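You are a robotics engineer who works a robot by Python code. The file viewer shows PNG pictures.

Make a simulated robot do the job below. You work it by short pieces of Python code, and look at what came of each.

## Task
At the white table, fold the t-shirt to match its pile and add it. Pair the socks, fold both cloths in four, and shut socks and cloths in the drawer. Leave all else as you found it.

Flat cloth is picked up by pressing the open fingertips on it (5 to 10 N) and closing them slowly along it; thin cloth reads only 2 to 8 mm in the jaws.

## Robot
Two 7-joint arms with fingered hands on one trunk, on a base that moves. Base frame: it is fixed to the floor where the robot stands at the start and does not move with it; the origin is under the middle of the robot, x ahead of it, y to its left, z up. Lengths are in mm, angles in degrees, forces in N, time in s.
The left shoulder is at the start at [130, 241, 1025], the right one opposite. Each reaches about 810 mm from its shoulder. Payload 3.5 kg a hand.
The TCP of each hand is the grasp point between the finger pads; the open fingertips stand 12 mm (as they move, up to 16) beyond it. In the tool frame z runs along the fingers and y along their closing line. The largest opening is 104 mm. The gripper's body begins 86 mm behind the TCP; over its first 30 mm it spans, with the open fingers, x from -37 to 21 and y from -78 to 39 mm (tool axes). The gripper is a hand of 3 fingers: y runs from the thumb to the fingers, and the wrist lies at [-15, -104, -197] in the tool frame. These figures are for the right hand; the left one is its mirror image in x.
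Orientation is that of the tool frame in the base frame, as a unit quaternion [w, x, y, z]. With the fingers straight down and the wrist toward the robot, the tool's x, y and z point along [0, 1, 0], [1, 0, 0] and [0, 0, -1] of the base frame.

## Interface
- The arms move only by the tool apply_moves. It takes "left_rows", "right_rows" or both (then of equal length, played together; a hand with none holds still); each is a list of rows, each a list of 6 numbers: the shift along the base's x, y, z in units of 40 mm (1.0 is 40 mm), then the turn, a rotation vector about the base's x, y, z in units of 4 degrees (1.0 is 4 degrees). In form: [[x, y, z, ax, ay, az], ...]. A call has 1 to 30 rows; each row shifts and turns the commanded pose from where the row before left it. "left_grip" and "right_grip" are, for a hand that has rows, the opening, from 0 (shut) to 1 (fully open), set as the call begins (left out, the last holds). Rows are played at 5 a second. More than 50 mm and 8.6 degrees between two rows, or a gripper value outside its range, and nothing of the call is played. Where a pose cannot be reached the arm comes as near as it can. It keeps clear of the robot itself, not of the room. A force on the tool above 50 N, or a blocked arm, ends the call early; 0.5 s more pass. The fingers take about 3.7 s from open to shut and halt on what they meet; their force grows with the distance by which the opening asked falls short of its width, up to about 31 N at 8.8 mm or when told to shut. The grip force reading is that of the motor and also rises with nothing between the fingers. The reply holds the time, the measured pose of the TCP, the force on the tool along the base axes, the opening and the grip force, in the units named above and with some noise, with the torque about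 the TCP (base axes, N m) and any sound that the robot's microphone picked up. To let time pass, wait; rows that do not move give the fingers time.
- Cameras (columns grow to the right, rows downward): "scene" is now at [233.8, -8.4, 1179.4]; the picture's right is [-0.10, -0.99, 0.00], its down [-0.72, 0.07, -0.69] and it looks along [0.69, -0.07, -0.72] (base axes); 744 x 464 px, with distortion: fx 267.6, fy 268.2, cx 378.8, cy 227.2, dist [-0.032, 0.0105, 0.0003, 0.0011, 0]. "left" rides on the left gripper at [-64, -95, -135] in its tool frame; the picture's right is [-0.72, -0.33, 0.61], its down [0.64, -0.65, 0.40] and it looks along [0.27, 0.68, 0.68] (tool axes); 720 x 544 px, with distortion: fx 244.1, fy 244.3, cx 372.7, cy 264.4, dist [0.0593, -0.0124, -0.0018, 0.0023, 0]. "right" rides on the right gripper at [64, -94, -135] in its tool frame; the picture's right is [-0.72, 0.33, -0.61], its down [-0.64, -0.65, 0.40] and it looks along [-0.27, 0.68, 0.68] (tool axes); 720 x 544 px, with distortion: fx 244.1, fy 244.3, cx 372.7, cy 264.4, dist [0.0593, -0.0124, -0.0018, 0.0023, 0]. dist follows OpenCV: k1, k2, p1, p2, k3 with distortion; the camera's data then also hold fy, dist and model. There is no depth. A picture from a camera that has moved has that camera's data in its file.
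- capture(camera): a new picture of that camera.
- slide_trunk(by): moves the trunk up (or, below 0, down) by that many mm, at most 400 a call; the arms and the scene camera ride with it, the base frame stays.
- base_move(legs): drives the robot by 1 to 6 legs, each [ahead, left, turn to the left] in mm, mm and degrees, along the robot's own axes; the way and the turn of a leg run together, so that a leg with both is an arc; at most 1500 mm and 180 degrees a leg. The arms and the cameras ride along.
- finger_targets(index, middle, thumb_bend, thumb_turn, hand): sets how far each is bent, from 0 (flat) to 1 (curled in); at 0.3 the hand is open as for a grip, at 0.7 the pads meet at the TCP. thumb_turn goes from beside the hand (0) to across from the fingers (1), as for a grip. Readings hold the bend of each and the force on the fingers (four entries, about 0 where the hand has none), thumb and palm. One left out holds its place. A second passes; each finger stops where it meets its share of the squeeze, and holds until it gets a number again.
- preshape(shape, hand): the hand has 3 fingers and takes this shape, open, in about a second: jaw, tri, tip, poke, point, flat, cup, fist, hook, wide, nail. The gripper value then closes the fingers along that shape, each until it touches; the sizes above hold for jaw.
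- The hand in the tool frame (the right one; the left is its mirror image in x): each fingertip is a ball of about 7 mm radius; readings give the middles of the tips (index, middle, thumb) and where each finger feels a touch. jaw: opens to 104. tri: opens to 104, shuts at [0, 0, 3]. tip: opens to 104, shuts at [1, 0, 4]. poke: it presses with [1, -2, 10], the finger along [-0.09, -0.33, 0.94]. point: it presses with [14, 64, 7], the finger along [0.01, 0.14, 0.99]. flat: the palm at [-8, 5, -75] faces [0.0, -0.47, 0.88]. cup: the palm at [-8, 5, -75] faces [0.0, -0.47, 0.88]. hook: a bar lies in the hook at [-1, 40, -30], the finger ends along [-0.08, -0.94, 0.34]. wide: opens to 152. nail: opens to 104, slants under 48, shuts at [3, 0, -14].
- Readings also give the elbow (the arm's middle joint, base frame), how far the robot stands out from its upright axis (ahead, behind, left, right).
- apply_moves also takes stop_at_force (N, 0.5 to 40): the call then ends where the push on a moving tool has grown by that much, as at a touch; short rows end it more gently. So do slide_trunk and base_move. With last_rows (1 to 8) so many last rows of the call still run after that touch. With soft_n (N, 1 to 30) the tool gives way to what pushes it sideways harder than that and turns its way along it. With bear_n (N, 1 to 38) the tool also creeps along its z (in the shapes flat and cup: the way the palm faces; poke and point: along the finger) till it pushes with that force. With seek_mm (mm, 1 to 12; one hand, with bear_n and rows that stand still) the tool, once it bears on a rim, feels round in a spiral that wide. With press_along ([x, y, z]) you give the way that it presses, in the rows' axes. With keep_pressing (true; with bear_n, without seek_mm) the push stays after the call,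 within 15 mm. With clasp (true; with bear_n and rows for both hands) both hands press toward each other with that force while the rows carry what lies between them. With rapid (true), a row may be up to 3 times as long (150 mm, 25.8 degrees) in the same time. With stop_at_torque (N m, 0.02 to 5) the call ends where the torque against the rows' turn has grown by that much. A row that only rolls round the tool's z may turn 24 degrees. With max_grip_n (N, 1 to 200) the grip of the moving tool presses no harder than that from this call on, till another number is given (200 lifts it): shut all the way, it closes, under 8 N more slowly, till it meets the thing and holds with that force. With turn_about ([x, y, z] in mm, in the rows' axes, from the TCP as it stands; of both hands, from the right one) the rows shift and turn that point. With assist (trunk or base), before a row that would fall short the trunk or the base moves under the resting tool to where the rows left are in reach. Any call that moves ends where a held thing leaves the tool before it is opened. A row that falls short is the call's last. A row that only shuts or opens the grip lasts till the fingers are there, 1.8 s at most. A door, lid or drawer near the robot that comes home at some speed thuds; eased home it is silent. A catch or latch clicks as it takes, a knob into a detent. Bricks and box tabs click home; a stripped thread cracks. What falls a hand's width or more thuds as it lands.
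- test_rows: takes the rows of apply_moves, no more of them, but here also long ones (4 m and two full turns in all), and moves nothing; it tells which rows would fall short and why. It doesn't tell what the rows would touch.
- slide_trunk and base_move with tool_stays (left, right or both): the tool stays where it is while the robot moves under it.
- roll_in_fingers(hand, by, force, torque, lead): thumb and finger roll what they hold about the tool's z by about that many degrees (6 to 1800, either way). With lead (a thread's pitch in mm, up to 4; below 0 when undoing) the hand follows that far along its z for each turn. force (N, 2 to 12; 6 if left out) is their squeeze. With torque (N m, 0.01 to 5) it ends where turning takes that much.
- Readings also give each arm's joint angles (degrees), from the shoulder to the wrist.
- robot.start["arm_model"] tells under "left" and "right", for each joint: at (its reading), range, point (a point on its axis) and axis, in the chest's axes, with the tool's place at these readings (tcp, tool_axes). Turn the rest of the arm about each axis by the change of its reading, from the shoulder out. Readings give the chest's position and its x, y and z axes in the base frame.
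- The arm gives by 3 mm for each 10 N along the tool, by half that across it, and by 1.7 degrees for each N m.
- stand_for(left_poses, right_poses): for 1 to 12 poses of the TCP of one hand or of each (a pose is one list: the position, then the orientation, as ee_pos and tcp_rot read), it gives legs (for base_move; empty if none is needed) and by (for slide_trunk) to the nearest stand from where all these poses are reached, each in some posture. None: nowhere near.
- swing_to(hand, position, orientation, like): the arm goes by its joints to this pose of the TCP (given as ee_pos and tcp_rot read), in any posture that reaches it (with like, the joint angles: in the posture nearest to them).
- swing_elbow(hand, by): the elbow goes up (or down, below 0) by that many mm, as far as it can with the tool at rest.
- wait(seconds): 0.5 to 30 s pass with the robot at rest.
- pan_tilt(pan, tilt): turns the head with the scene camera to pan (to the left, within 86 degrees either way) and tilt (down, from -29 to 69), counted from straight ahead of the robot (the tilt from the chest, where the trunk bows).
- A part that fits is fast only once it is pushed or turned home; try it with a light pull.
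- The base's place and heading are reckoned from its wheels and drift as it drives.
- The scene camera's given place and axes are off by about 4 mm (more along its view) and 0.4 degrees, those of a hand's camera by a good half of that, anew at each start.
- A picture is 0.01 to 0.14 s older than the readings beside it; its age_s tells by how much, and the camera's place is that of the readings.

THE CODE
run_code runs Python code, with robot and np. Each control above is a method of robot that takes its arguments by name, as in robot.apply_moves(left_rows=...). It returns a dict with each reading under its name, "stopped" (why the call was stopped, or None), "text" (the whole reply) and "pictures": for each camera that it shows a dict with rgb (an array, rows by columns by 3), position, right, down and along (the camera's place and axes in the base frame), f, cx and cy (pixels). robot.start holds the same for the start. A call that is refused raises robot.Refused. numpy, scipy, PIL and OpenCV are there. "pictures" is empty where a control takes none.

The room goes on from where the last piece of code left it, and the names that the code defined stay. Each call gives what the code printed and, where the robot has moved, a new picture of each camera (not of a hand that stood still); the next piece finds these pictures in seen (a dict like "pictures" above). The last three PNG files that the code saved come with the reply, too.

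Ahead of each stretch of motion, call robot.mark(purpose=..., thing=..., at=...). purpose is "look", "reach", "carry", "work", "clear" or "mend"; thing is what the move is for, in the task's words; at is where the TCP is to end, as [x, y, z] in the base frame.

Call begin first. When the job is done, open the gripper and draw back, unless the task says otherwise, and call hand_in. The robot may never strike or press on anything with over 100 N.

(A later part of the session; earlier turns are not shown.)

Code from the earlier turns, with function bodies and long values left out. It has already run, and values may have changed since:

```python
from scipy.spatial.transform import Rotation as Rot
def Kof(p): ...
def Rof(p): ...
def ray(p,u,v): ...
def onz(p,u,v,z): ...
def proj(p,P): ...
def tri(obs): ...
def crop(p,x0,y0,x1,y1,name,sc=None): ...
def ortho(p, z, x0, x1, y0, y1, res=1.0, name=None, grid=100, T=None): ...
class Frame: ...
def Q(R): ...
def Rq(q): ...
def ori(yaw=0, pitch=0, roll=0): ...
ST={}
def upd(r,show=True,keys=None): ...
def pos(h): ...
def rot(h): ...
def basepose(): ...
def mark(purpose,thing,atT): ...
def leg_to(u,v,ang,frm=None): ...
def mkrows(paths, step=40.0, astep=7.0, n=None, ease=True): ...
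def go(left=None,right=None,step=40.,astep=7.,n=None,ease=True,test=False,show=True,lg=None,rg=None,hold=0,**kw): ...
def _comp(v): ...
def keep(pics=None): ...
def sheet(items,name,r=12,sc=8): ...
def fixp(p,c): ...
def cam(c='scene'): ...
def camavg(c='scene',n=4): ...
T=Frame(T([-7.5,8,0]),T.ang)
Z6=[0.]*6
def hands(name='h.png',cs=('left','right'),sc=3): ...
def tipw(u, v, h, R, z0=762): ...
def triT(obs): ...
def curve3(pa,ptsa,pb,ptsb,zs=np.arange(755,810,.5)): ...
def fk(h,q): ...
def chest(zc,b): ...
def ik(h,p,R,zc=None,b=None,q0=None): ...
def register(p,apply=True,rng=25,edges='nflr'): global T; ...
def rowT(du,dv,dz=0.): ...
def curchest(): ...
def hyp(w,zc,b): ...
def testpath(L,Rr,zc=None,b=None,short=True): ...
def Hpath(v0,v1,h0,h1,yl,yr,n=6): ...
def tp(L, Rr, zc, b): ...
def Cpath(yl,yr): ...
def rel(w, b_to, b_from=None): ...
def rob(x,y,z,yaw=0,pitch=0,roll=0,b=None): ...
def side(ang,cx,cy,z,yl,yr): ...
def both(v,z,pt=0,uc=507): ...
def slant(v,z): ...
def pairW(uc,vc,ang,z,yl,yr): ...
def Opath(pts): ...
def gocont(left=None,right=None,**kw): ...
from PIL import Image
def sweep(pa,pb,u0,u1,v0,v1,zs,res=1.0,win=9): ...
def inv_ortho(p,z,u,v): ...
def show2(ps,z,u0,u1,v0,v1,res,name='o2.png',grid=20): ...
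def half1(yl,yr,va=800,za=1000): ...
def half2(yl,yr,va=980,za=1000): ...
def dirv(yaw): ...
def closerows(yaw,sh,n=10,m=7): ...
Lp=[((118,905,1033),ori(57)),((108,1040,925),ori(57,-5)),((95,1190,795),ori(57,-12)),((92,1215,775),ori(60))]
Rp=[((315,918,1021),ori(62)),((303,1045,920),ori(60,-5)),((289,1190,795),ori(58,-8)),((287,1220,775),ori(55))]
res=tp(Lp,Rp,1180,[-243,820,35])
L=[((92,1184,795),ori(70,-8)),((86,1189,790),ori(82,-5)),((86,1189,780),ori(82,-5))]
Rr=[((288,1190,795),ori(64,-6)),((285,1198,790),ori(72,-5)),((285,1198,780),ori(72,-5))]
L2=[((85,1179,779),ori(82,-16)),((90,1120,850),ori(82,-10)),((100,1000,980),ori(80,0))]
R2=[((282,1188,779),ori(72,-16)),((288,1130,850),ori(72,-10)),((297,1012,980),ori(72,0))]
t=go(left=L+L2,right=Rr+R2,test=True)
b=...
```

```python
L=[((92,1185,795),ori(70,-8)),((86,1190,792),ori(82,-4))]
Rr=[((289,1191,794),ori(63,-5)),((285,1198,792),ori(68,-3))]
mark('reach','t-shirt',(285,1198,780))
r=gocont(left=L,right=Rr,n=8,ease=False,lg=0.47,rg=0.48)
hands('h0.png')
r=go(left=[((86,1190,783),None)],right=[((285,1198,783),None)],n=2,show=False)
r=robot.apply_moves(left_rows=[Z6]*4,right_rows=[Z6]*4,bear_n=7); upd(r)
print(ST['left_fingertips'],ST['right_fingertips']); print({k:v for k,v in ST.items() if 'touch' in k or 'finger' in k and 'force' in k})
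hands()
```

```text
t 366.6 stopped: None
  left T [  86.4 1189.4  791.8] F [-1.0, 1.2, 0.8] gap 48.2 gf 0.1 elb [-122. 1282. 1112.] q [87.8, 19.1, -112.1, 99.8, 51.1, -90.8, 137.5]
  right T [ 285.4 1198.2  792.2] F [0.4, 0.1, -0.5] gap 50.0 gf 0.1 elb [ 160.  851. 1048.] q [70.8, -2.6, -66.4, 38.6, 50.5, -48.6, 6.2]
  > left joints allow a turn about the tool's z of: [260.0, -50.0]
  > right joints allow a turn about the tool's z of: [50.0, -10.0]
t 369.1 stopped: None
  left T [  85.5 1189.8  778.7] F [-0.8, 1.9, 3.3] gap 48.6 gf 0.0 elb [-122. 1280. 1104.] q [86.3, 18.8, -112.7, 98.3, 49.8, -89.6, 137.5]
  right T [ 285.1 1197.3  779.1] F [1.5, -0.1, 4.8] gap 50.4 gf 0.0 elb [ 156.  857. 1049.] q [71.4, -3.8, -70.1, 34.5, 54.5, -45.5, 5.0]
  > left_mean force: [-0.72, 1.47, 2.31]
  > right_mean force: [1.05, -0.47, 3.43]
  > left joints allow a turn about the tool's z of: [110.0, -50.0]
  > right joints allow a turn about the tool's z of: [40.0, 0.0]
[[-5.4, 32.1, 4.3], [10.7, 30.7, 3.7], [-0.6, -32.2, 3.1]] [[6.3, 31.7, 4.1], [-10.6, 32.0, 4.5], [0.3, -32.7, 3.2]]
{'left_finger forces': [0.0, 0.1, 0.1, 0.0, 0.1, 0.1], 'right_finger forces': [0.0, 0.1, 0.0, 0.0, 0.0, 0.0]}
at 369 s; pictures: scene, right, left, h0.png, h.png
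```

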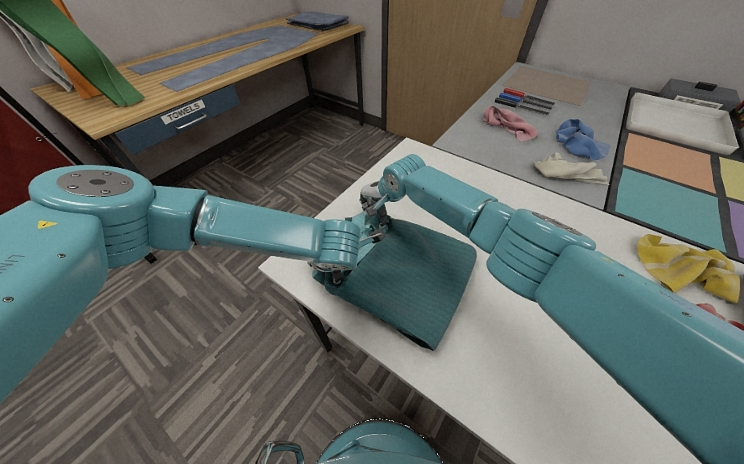

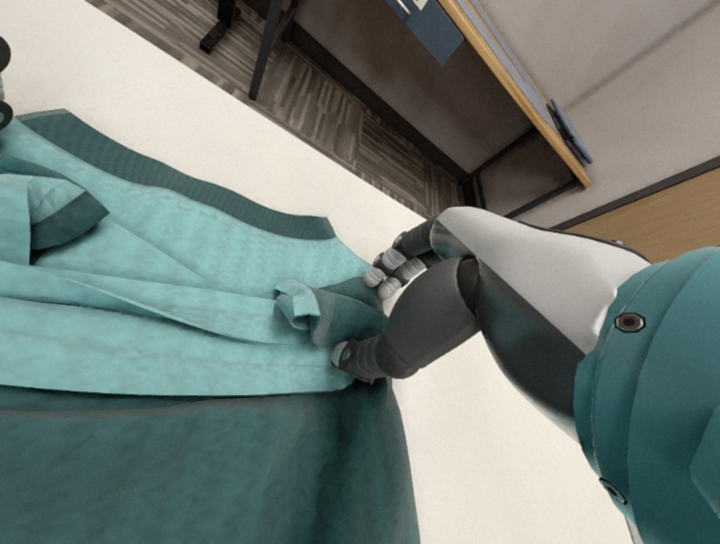

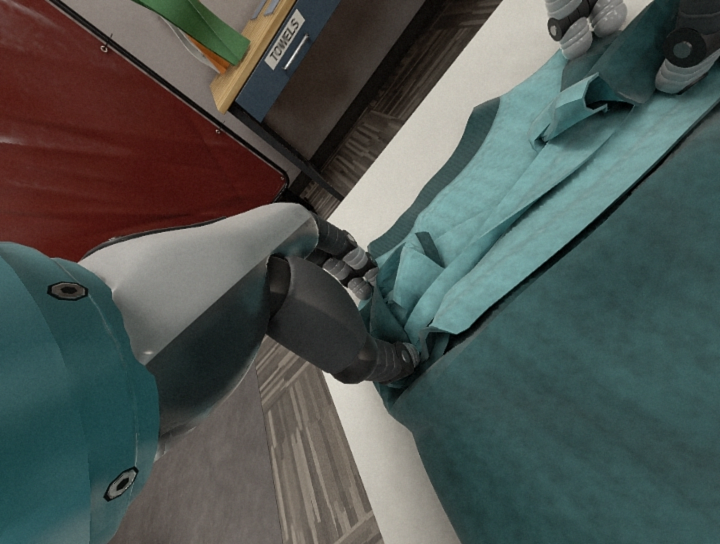

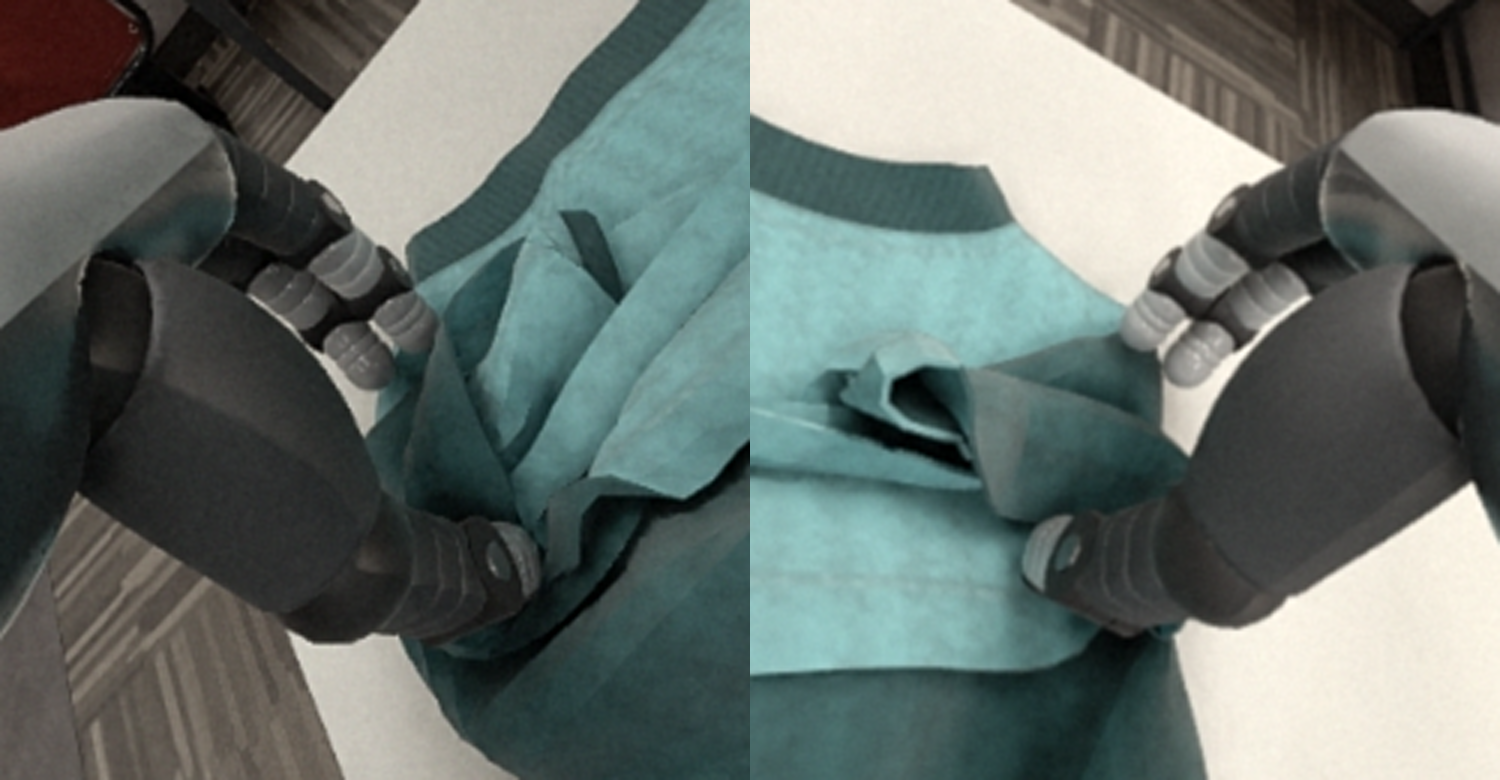

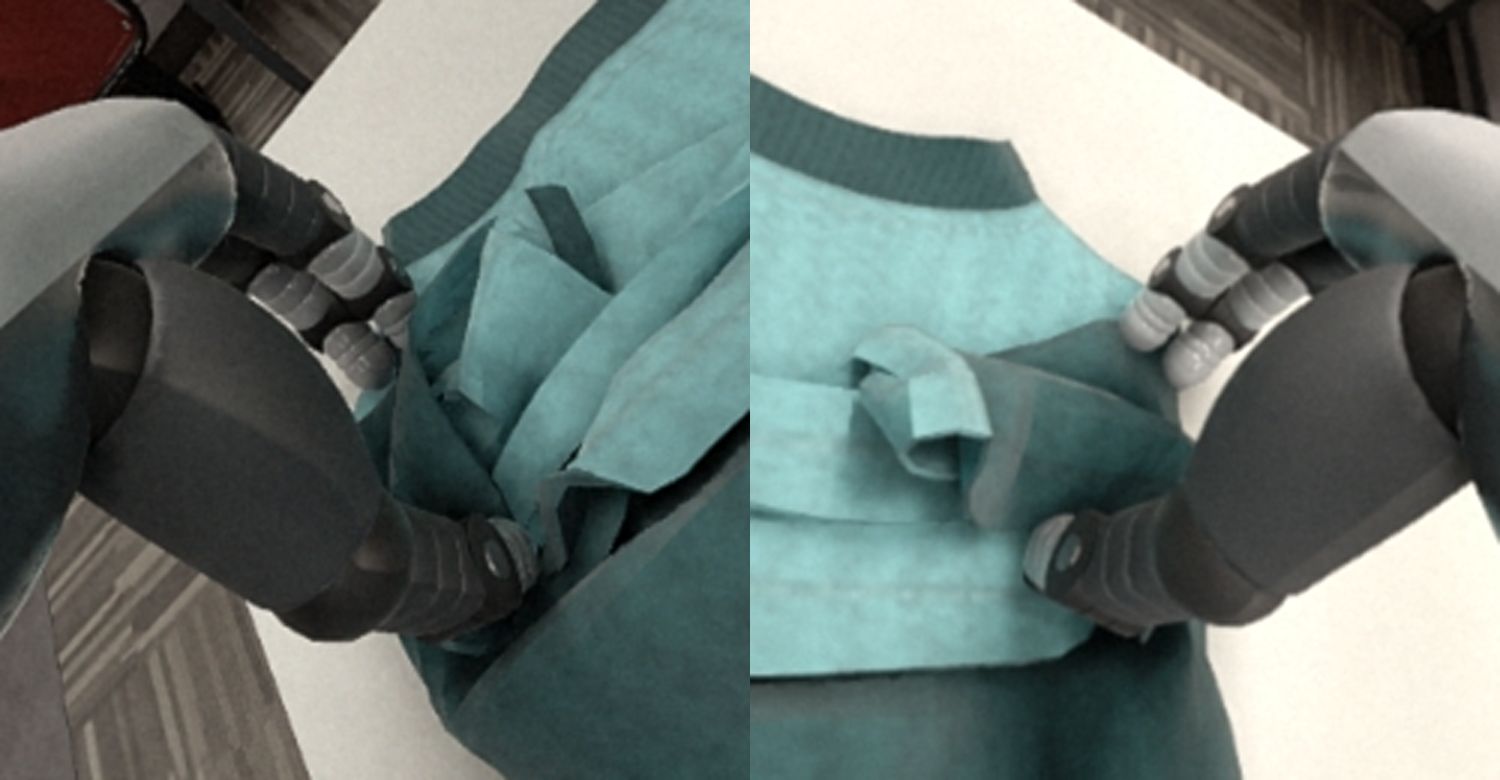

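```python
r=robot.slide_trunk(by=-35,tool_stays='both'); upd(r)
def prow(yaw,sh,dp,dz=0.):
    d=dirv(yaw)*sh; ax=np.array([np.sin(np.radians(yaw)),-np.cos(np.radians(yaw)),0.])*dp   # +dp: fingers lean forward
    return list(T.R@np.array([d[0],d[1],dz])/40)+list(T.R@ax/4)
# check sign
print((Rot.from_rotvec(np.radians(np.array([np.sin(np.radians(68)),-np.cos(np.radians(68)),0.])*-5)).as_matrix()@ori(68,-3)-ori(68,-8)).round(3))
r=robot.apply_moves(left_rows=[prow(82,0,-1.7)]*2+[Z6]*2,right_rows=[prow(68,0,-2.2)]*2+[Z6]*2,bear_n=8); upd(r)
print(ST['left_fingertips'],ST['right_fingertips']); hands()
```

```text
t 370.5 stopped: None
  left T [  85.8 1189.8  778.8] F [-0.8, 1.6, 2.0] gap 49.0 gf 0.1 elb [-118. 1296. 1085.] q [91.2, 20.8, -110.1, 105.1, 52.4, -94.5, 138.5]
  right T [ 284.7 1197.7  779.2] F [1.5, -1.6, 4.8] gap 50.0 gf 0.1 elb [ 188.  839. 1016.] q [74.3, 2.6, -71.0, 50.3, 51.1, -52.9, 14.3]
[[ 0.  0. -0.]
 [ 0.  0.  0.]
 [ 0.  0.  0.]]
t 371.9 stopped: None
  left T [  85.8 1190.7  777. ] F [-1.5, 1.7, 8.9] gap 49.0 gf 0.0 elb [-124. 1301. 1084.] q [90.8, 22.6, -108.9, 104.6, 53.6, -92.0, 136.5]
  right T [ 285.  1198.4  778.3] F [1.4, -0.4, 6.5] gap 49.7 gf 0.0 elb [ 178.  858. 1026.] q [76.1, -1.5, -70.5, 42.5, 54.0, -55.0, 9.8]
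  > left_mean force: [-1.48, 1.85, 7.58]
  > right_mean force: [1.45, -0.1, 6.26]
  > left joints allow a turn about the tool's z of: [100.0, -50.0]
  > right joints allow a turn about the tool's z of: [50.0, -10.0]
[[-5.3, 30.6, 4.4], [10.7, 30.7, 3.7], [-0.2, -31.9, 3.0]] [[6.3, 31.7, 4.1], [-10.6, 32.0, 4.5], [0.3, -32.7, 3.2]]
at 372 s; pictures: scene, right, left, h.png
```

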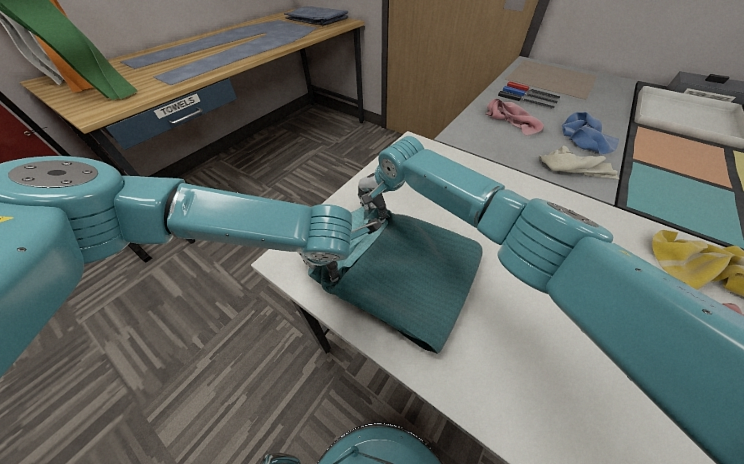

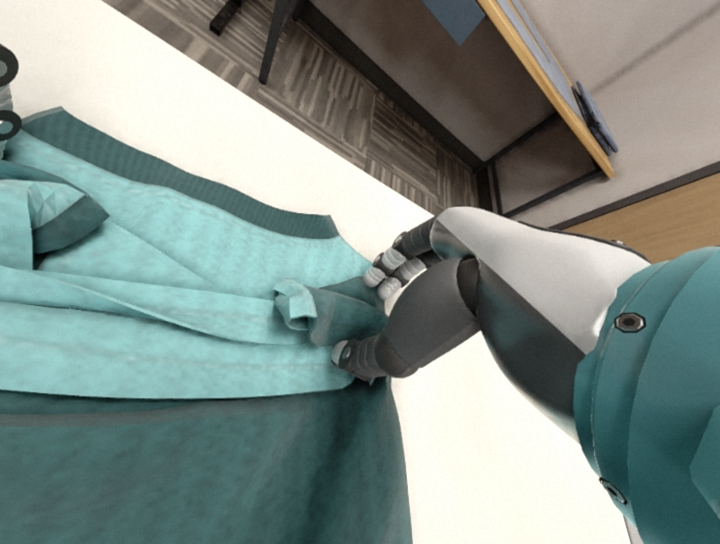

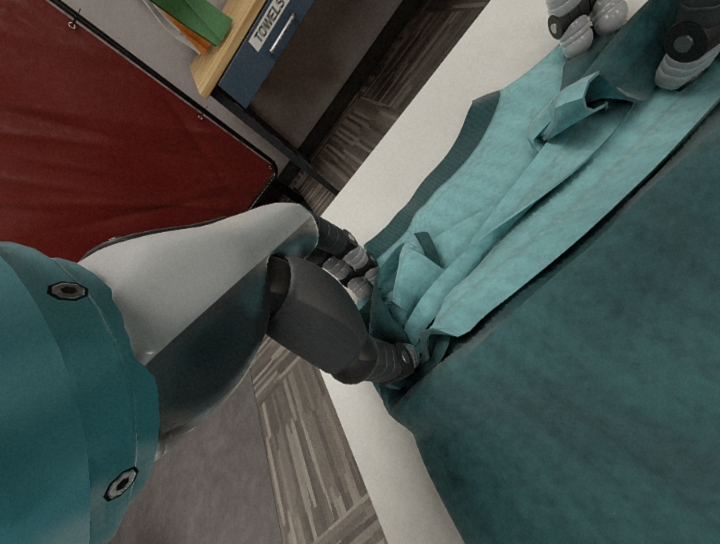

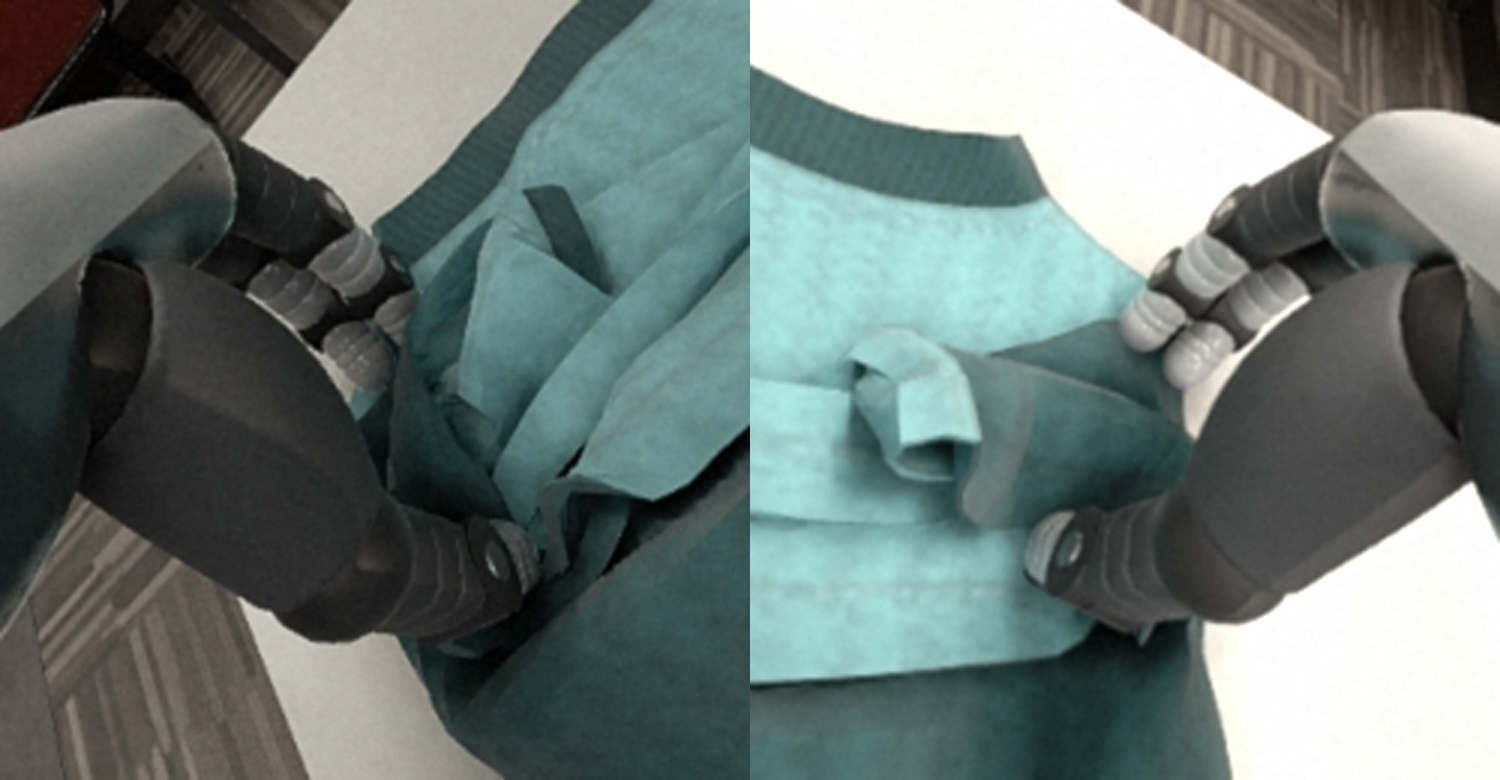

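```python
Lr=[prow(82,-2,-1.2)]*8+[Z6]*4; Rr_=[prow(68,-2,-1.2)]*8+[Z6]*4
r=robot.apply_moves(left_rows=Lr,right_rows=Rr_,bear_n=8,left_grip=0,right_grip=0,max_grip_n=24); upd(r)
print(ST['left_fingertips'],ST['right_fingertips']); hands()
```

```text
t 374.8 stopped: None
  left T [  83.2 1173.5  776.2] F [-1.4, 1.5, 7.3] gap 0.7 gf 24.1 elb [-139. 1310. 1080.] q [89.3, 25.8, -104.8, 104.2, 59.6, -86.6, 131.7]
  right T [ 278.4 1183.   776.5] F [0.0, -0.5, 7.3] gap 0.4 gf 24.0 elb [ 153.  892. 1049.] q [80.0, -9.8, -68.9, 25.6, 59.0, -61.7, 0.8]
  > left_mean force: [-1.26, 1.88, 6.12]
  > right_mean force: [0.76, 1.15, 5.75]
  > left joints allow a turn about the tool's z of: [90.0, -50.0]
  > right joints allow a turn about the tool's z of: [30.0, 0.0]
[[-6.5, 4.4, 4.2], [12.3, 3.3, 4.1], [0.1, -15.4, 3.3]] [[7.1, 3.6, 4.3], [-11.0, 4.2, 5.0], [-1.6, -14.4, 3.3]]
at 375 s; pictures: scene, right, left, h.png
```

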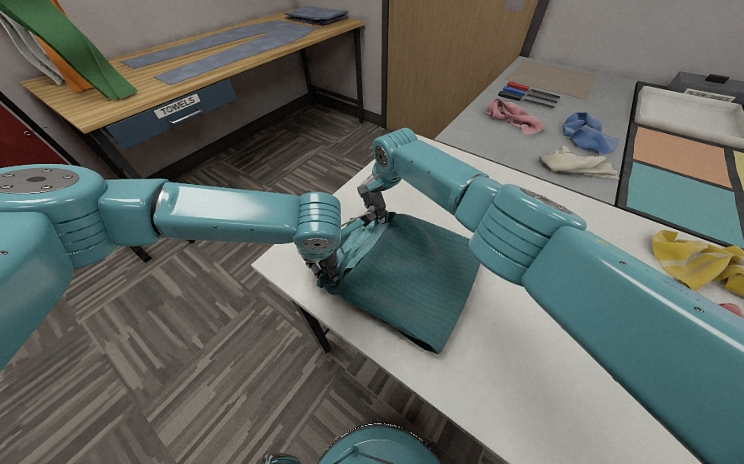

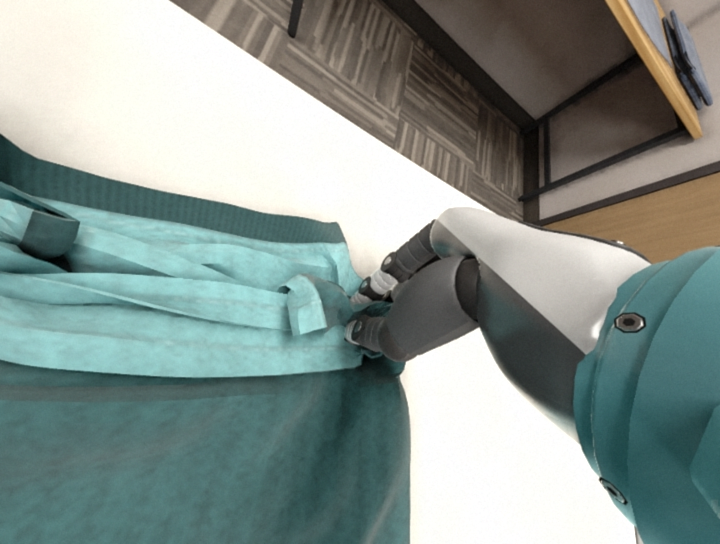

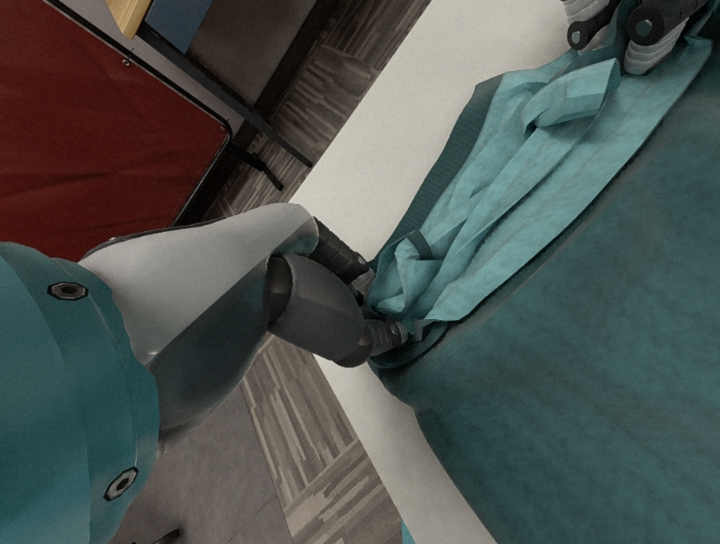

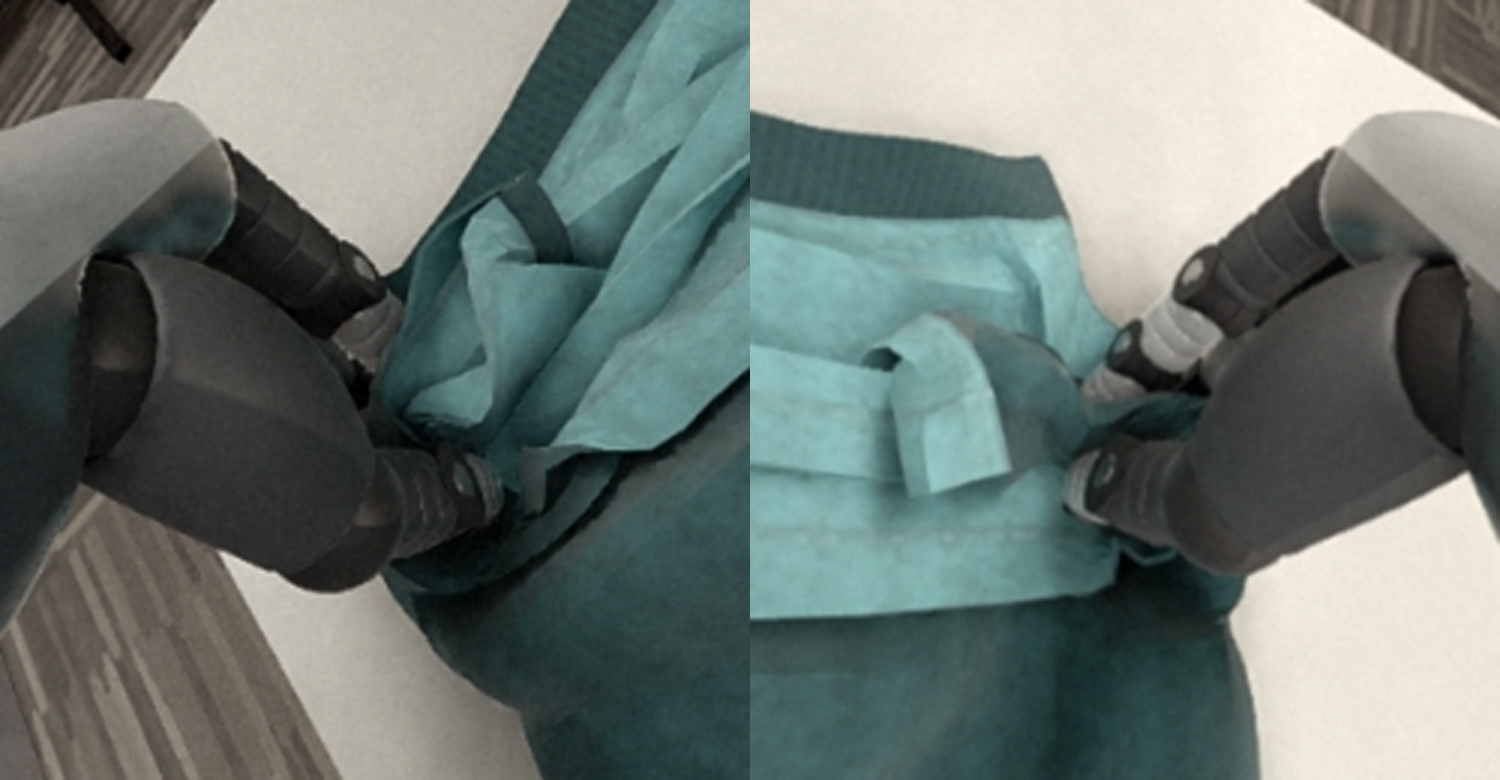

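```python
L=[((84,1166,795),ori(82,-15)),((88,1100,875),ori(82,-6))]; Rr=[((279,1176,795),ori(68,-14)),((285,1110,875),ori(68,-6))]
t=go(left=L,right=Rr,test=True)
if 'every row is in reach' in t['text']:
    mark('carry','t-shirt',Rr[-1][0])
    r=go(left=L,right=Rr,step=20)
    print(ST['left_fingertips'],ST['right_fingertips'])
    s=camavg('scene'); crop(s,240,150,520,380,'s.png',4); hands()
```

```text
TEST 4 every row is in reach
left fingertips at the last pose, as now bent (base frame): [[397.0, 585.0, 867.0], [384.0, 583.0, 866.0], [394.0, 565.0, 870.0]]
right fingertips at the last pose, as now bent (base frame): [[571.0, 652.0, 867.0], [584.0, 651.0, 867.0], [577.0, 634.0, 869.0]]
t 380.2 stopped: None
  left T [  88.4 1100.2  871.8] F [-1.2, 1.9, -0.2] gap 0.0 gf 23.9 elb [ -71. 1258. 1137.] q [101.1, 10.0, -102.6, 111.4, 69.8, -105.2, 148.3]
  right T [ 285.4 1109.1  871.2] F [0.3, 0.1, -1.0] gap 0.0 gf 24.0 elb [ 244.  752. 1041.] q [78.2, 22.4, -68.0, 84.1, 55.8, -72.0, 23.7]
  > left joints allow a turn about the tool's z of: [110.0, -30.0]
  > right joints allow a turn about the tool's z of: [100.0, -70.0]
[[-5.9, 3.6, 3.5], [6.8, 3.5, 4.3], [0.1, -15.4, 3.3]] [[5.8, 0.8, 4.3], [-7.0, 2.6, 4.9], [-0.8, -16.5, 3.6]]
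at 381 s; pictures: scene, right, left, s.png, h.png
```

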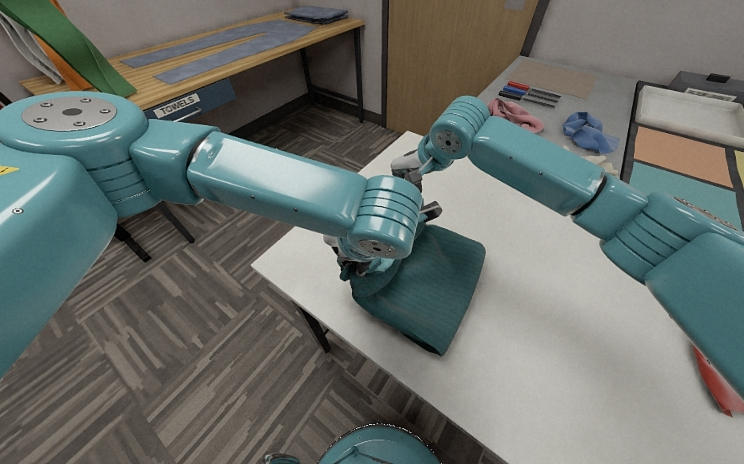

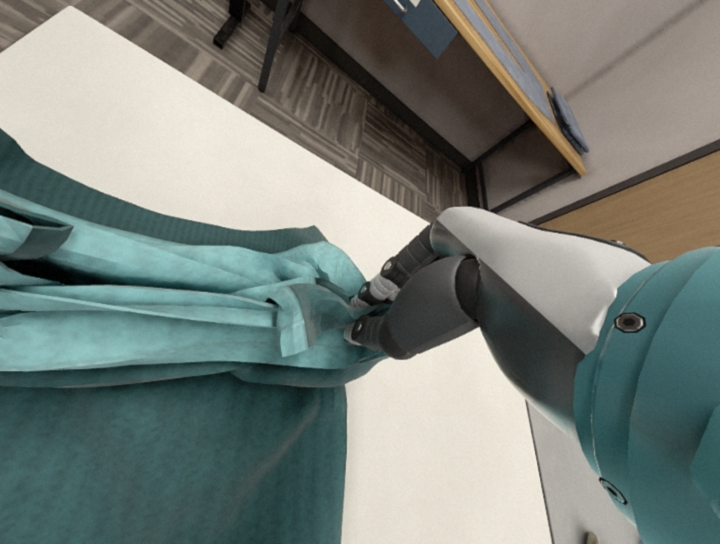

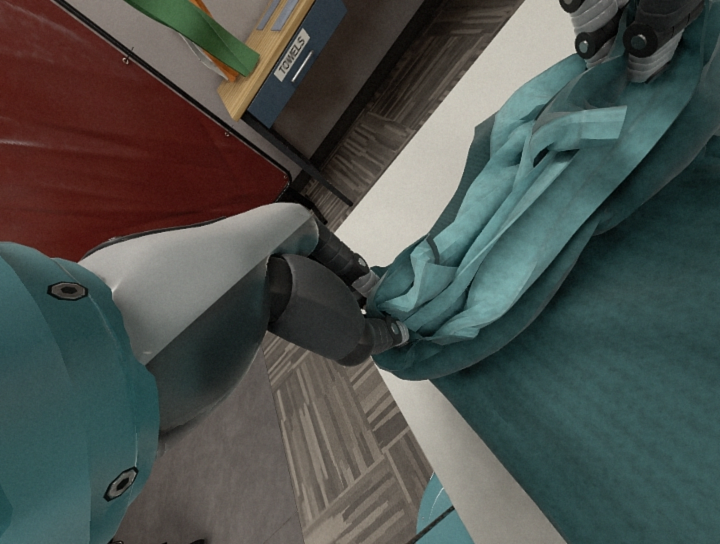

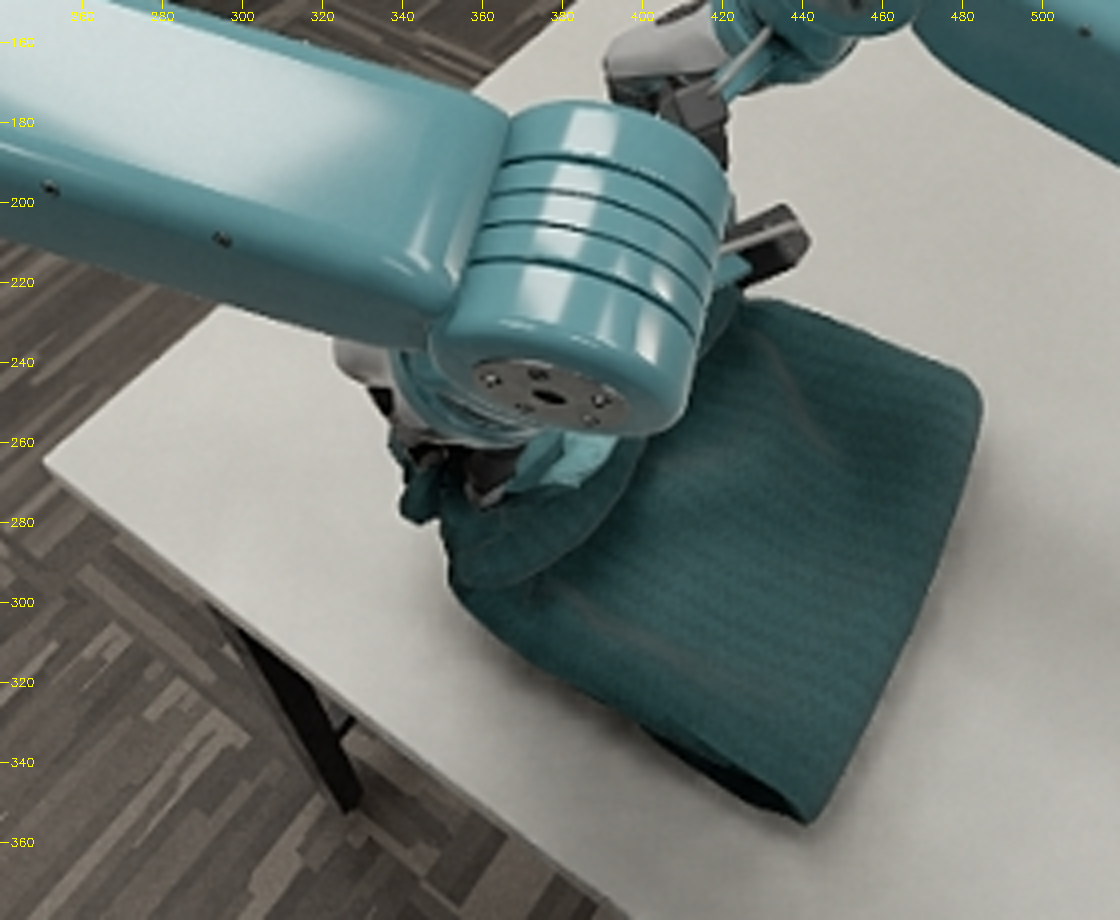

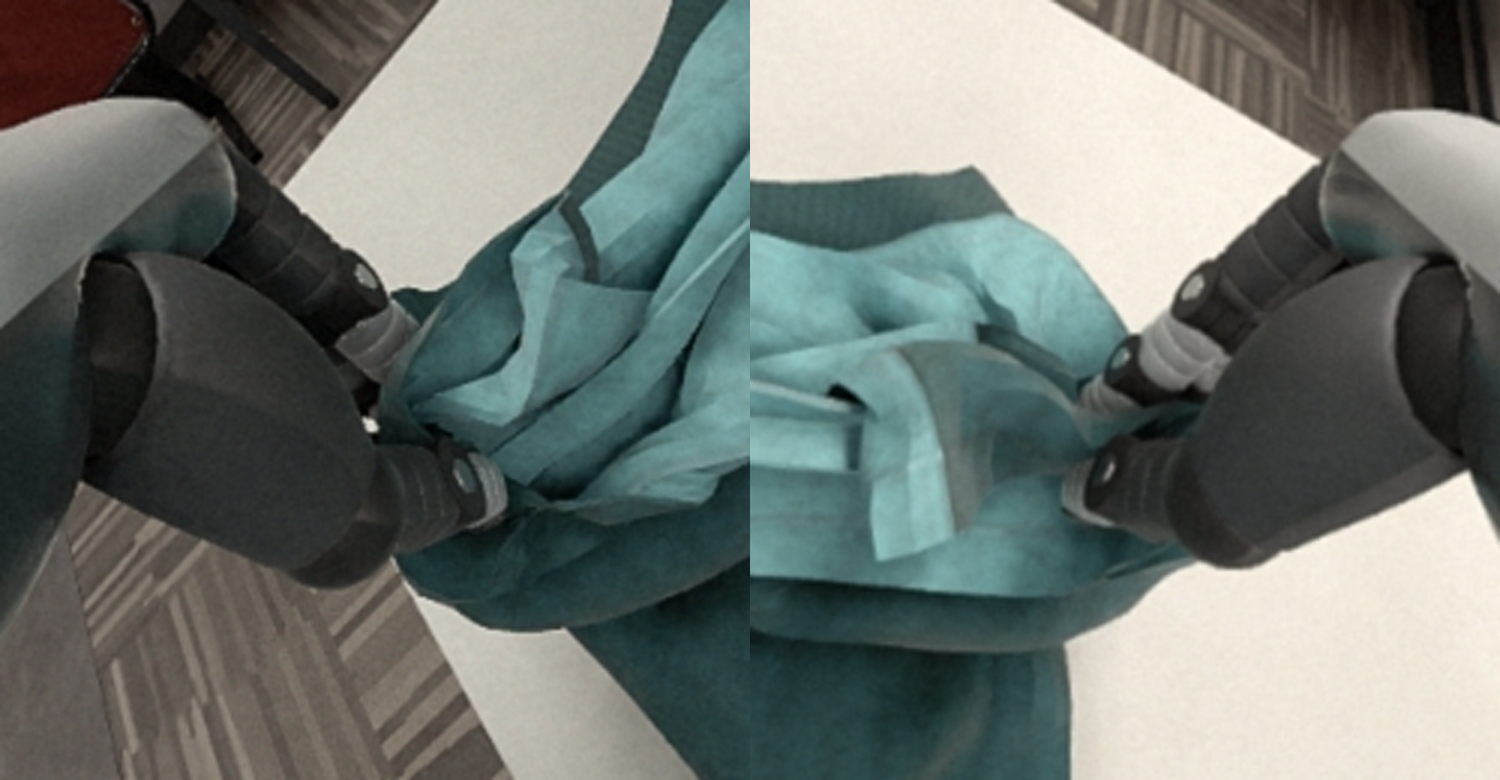

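```python
mark('carry','t-shirt',(285,1110,1170))
r=robot.slide_trunk(by=290); upd(r)
print(ST['left_fingertips'],ST['right_fingertips'],ST['chest position'])
s=camavg('scene'); crop(s,200,120,560,420,'s.png',3)
b=basepose()
for h in('left','right'):
    d=Rot.from_euler('z',-b[2],degrees=True).apply(pos(h)-[b[0],b[1],0]); print(h,d.round())
```

```text
t 385.0 stopped: None
  left T [  88.5 1100.7 1160.2] F [-1.0, 0.9, 0.1] gap 0.0 gf 24.1 elb [-132. 1221. 1354.] q [74.7, 10.8, -84.8, 98.6, 50.3, -115.1, 127.1]
  right T [ 286.3 1109.2 1160.1] F [0.8, -0.1, -1.3] gap 0.0 gf 23.8 elb [ 163.  773. 1314.] q [63.7, 9.1, -48.9, 62.2, 45.4, -74.1, 4.4]
[[-5.9, 3.6, 3.5], [6.8, 3.5, 4.3], [0.1, -15.4, 3.3]] [[5.8, 0.8, 4.3], [-7.0, 2.6, 4.9], [-0.8, -16.5, 3.6]] [170.8, 219.0, 1435.6]
left [ 430.   43. 1160.]
right [ 597.  -64. 1160.]
at 385 s; pictures: scene, right, left, s.png
```

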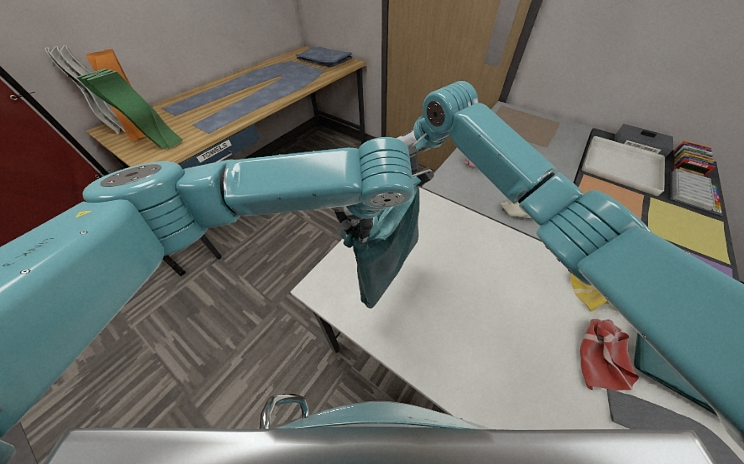

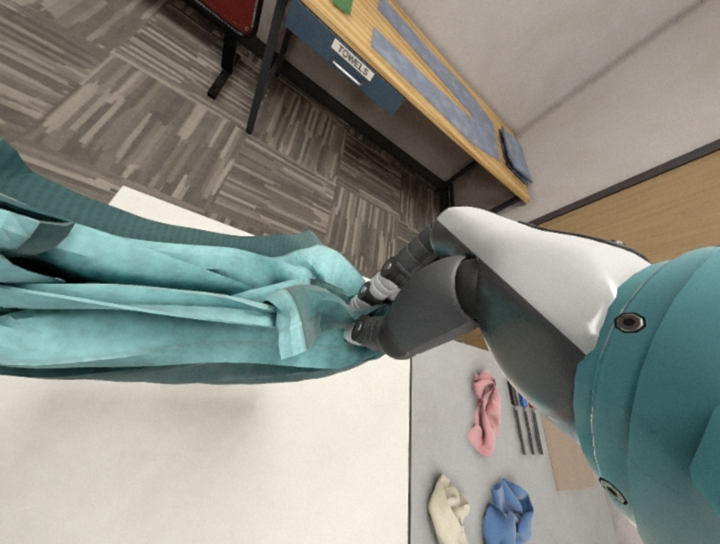

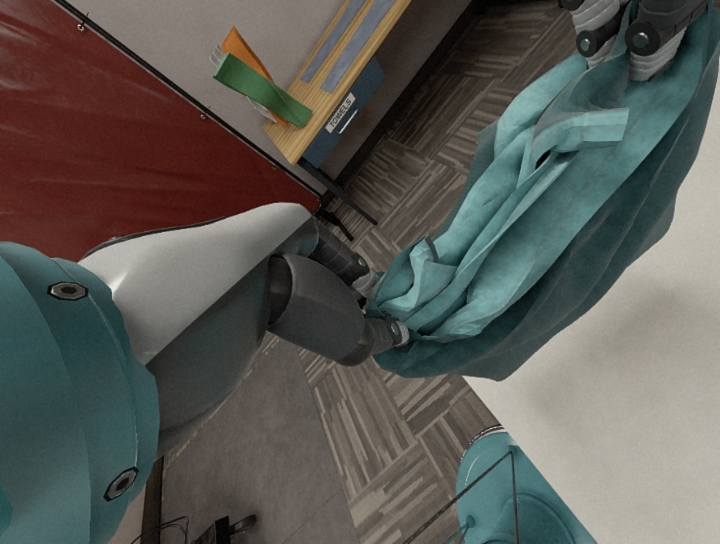

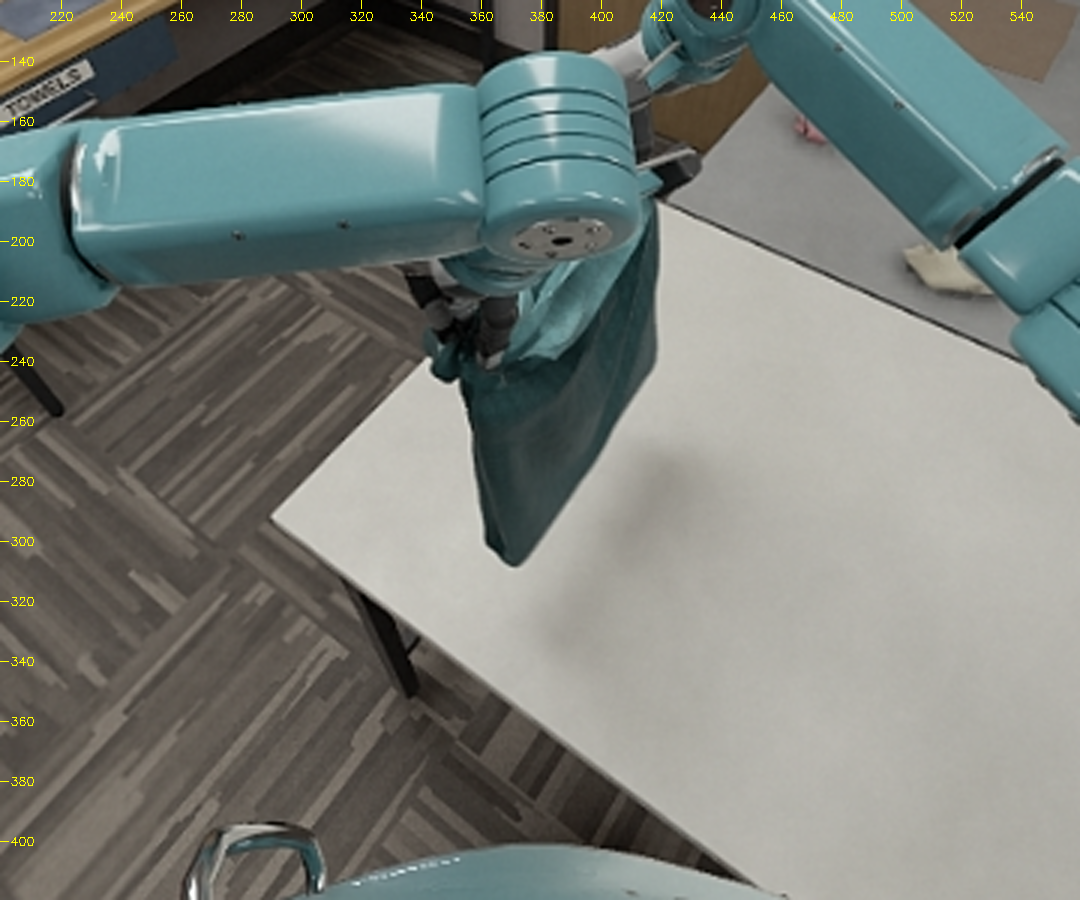

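```python
l=camavg('left')
print('near bottom',triT([(s,371,308),(l,500,380)]),'far bottom',triT([(s,418,238),(l,670,228)]))
def lay(pe=30):
    L=[((411,392,1125),ori(82,-4)),((411,380,1085),ori(82,0)),((411,250,960),ori(82,15)),((411,115,838),ori(82,pe)),((411,60,832),ori(82,pe*.5))]
    Rr=[((608,392,1125),ori(75,-4)),((608,380,1085),ori(75,0)),((608,250,960),ori(75,15)),((608,115,838),ori(78,pe)),((608,60,832),ori(80,pe*.5))]
    return L,Rr
for v in (-255,-290,-330):
    for zc in (1340,1280,1230):
        print(v,zc,tp(*lay(),zc,[508,v,90]))
```

```text
near bottom (array([  71.3, 1058.1,  883.6]), [1.0, 1.0]) far bottom (array([ 330.6, 1064.6,  913.1]), [0.4, 0.4])
-255 1340 []
-255 1280 []
-255 1230 [('right', 'row 6 ', "the arm would meet the robot's body", '39.0')]
-290 1340 [('left', 'row 2 ', 'the arm is stretched', '3.0'), ('right', 'row 2 ', 'the arm is stretched', '8.0')]
-290 1280 []
-290 1230 []
-330 1340 [('left', 'row 2, 3 ', 'the arm is stretched', '48.0'), ('right', 'row 2, 3 ', 'the arm is stretched', '48.0')]
-330 1280 [('left', 'row 2 ', 'the arm is stretched', '28.0'), ('right', 'row 2 ', 'the arm is stretched', '29.0')]
-330 1230 [('left', 'row 2 ', 'the arm is stretched', '15.0'), ('right', 'row 2 ', 'the arm is stretched', '18.0')]
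at 386 s; pictures: scene
```

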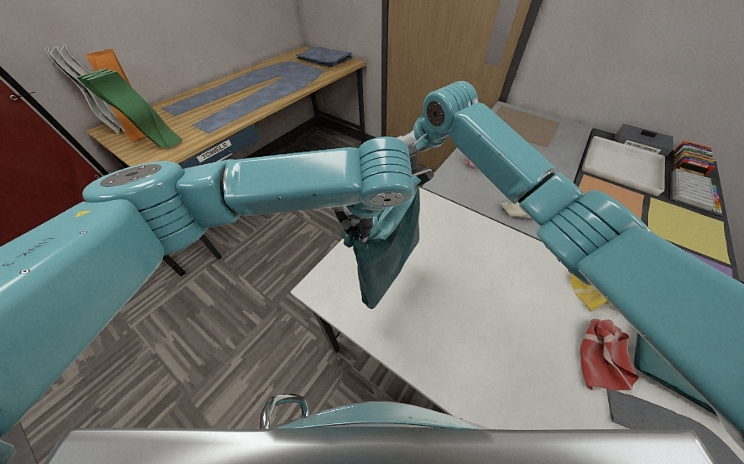

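```python
c0=(pos('left')+pos('right'))/2; d0=pos('right')-pos('left'); w=np.linalg.norm(d0[:2]); a0=np.degrees(np.arctan2(d0[1],d0[0])); print(w,a0)
b=basepose(); c1=rob(540,0,1160)[0]; a1=b[2]-90
L=[];Rr=[]
for f in (1/3,2/3,1):
    c=c0+(c1-c0)*f; a=a0+(a1-a0)*f; d=np.r_[dirv(a),0]*w/2
    L.append((c-d,ori(82+(a-a0)+2.6*f,-6+2*f))); Rr.append((c+d,ori(68+(a-a0)+9.6*f,-6+2*f)))
t=go(left=L,right=Rr,test=True)
if 'every row is in reach' in t['text']:
    mark('carry','t-shirt',(510,265,1160))
    r=go(left=L,right=Rr,step=22,astep=5)
    pts=[(-335,250,62),(-335,-300,80),(20,-490,90),(510,-440,90)]
    legs=[];frm=basepose()
    for p in pts: legs.append(leg_to(*p,frm=frm)); frm=p
    print(np.round(legs))
    r=robot.base_move(legs=legs); upd(r); print(basepose())
    s=camavg('scene'); crop(s,150,60,600,420,'s.png',3)
```

```text
197.92139853992552 2.457037894692108
TEST 10 every row is in reach
left fingertips at the last pose, as now bent (base frame): [[420.0, 700.0, 1158.0], [411.0, 710.0, 1157.0], [402.0, 691.0, 1160.0]]
right fingertips at the last pose, as now bent (base frame): [[568.0, 589.0, 1157.0], [577.0, 580.0, 1156.0], [559.0, 573.0, 1159.0]]
t 389.2 stopped: None
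  left T [ 146.2 1209.8 1161.5] F [-0.5, -0.4, -1.2] gap 0.0 gf 24.0 elb [-199. 1288. 1397.] q [83.3, 29.2, -92.4, 92.1, 53.4, -67.0, 63.5]
  right T [ 259.5 1047.4 1160.9] F [-0.7, 1.0, 0.1] gap 0.0 gf 24.0 elb [ 151.  741. 1268.] q [53.3, 12.9, -48.9, 89.4, 18.4, -99.0, 58.9]
  > left joints allow a turn about the tool's z of: [100.0, -100.0]
  > right joints allow a turn about the tool's z of: [80.0, -120.0]
[[-494. -307.   27.]
 [-522. -180.   18.]
 [-159. -371.   10.]
 [  50. -490.    0.]]
t 400.0 stopped: None
  left T [ 402.4  117.3 1161.7] F [0.0, -0.5, -1.4] gap 0.0 gf 24.4 elb [ 140. -120. 1397.] q [83.2, 29.2, -92.3, 92.1, 53.6, -66.9, 63.5]
  right T [ 599.8  116.9 1161.1] F [-0.2, -0.4, -0.2] gap 0.0 gf 24.0 elb [ 789. -148. 1268.] q [53.4, 12.8, -49.0, 89.1, 18.5, -99.0, 58.8]
[ 497.76219495 -424.94403368   89.80080298]
at 400 s; pictures: scene, right, left, s.png
```

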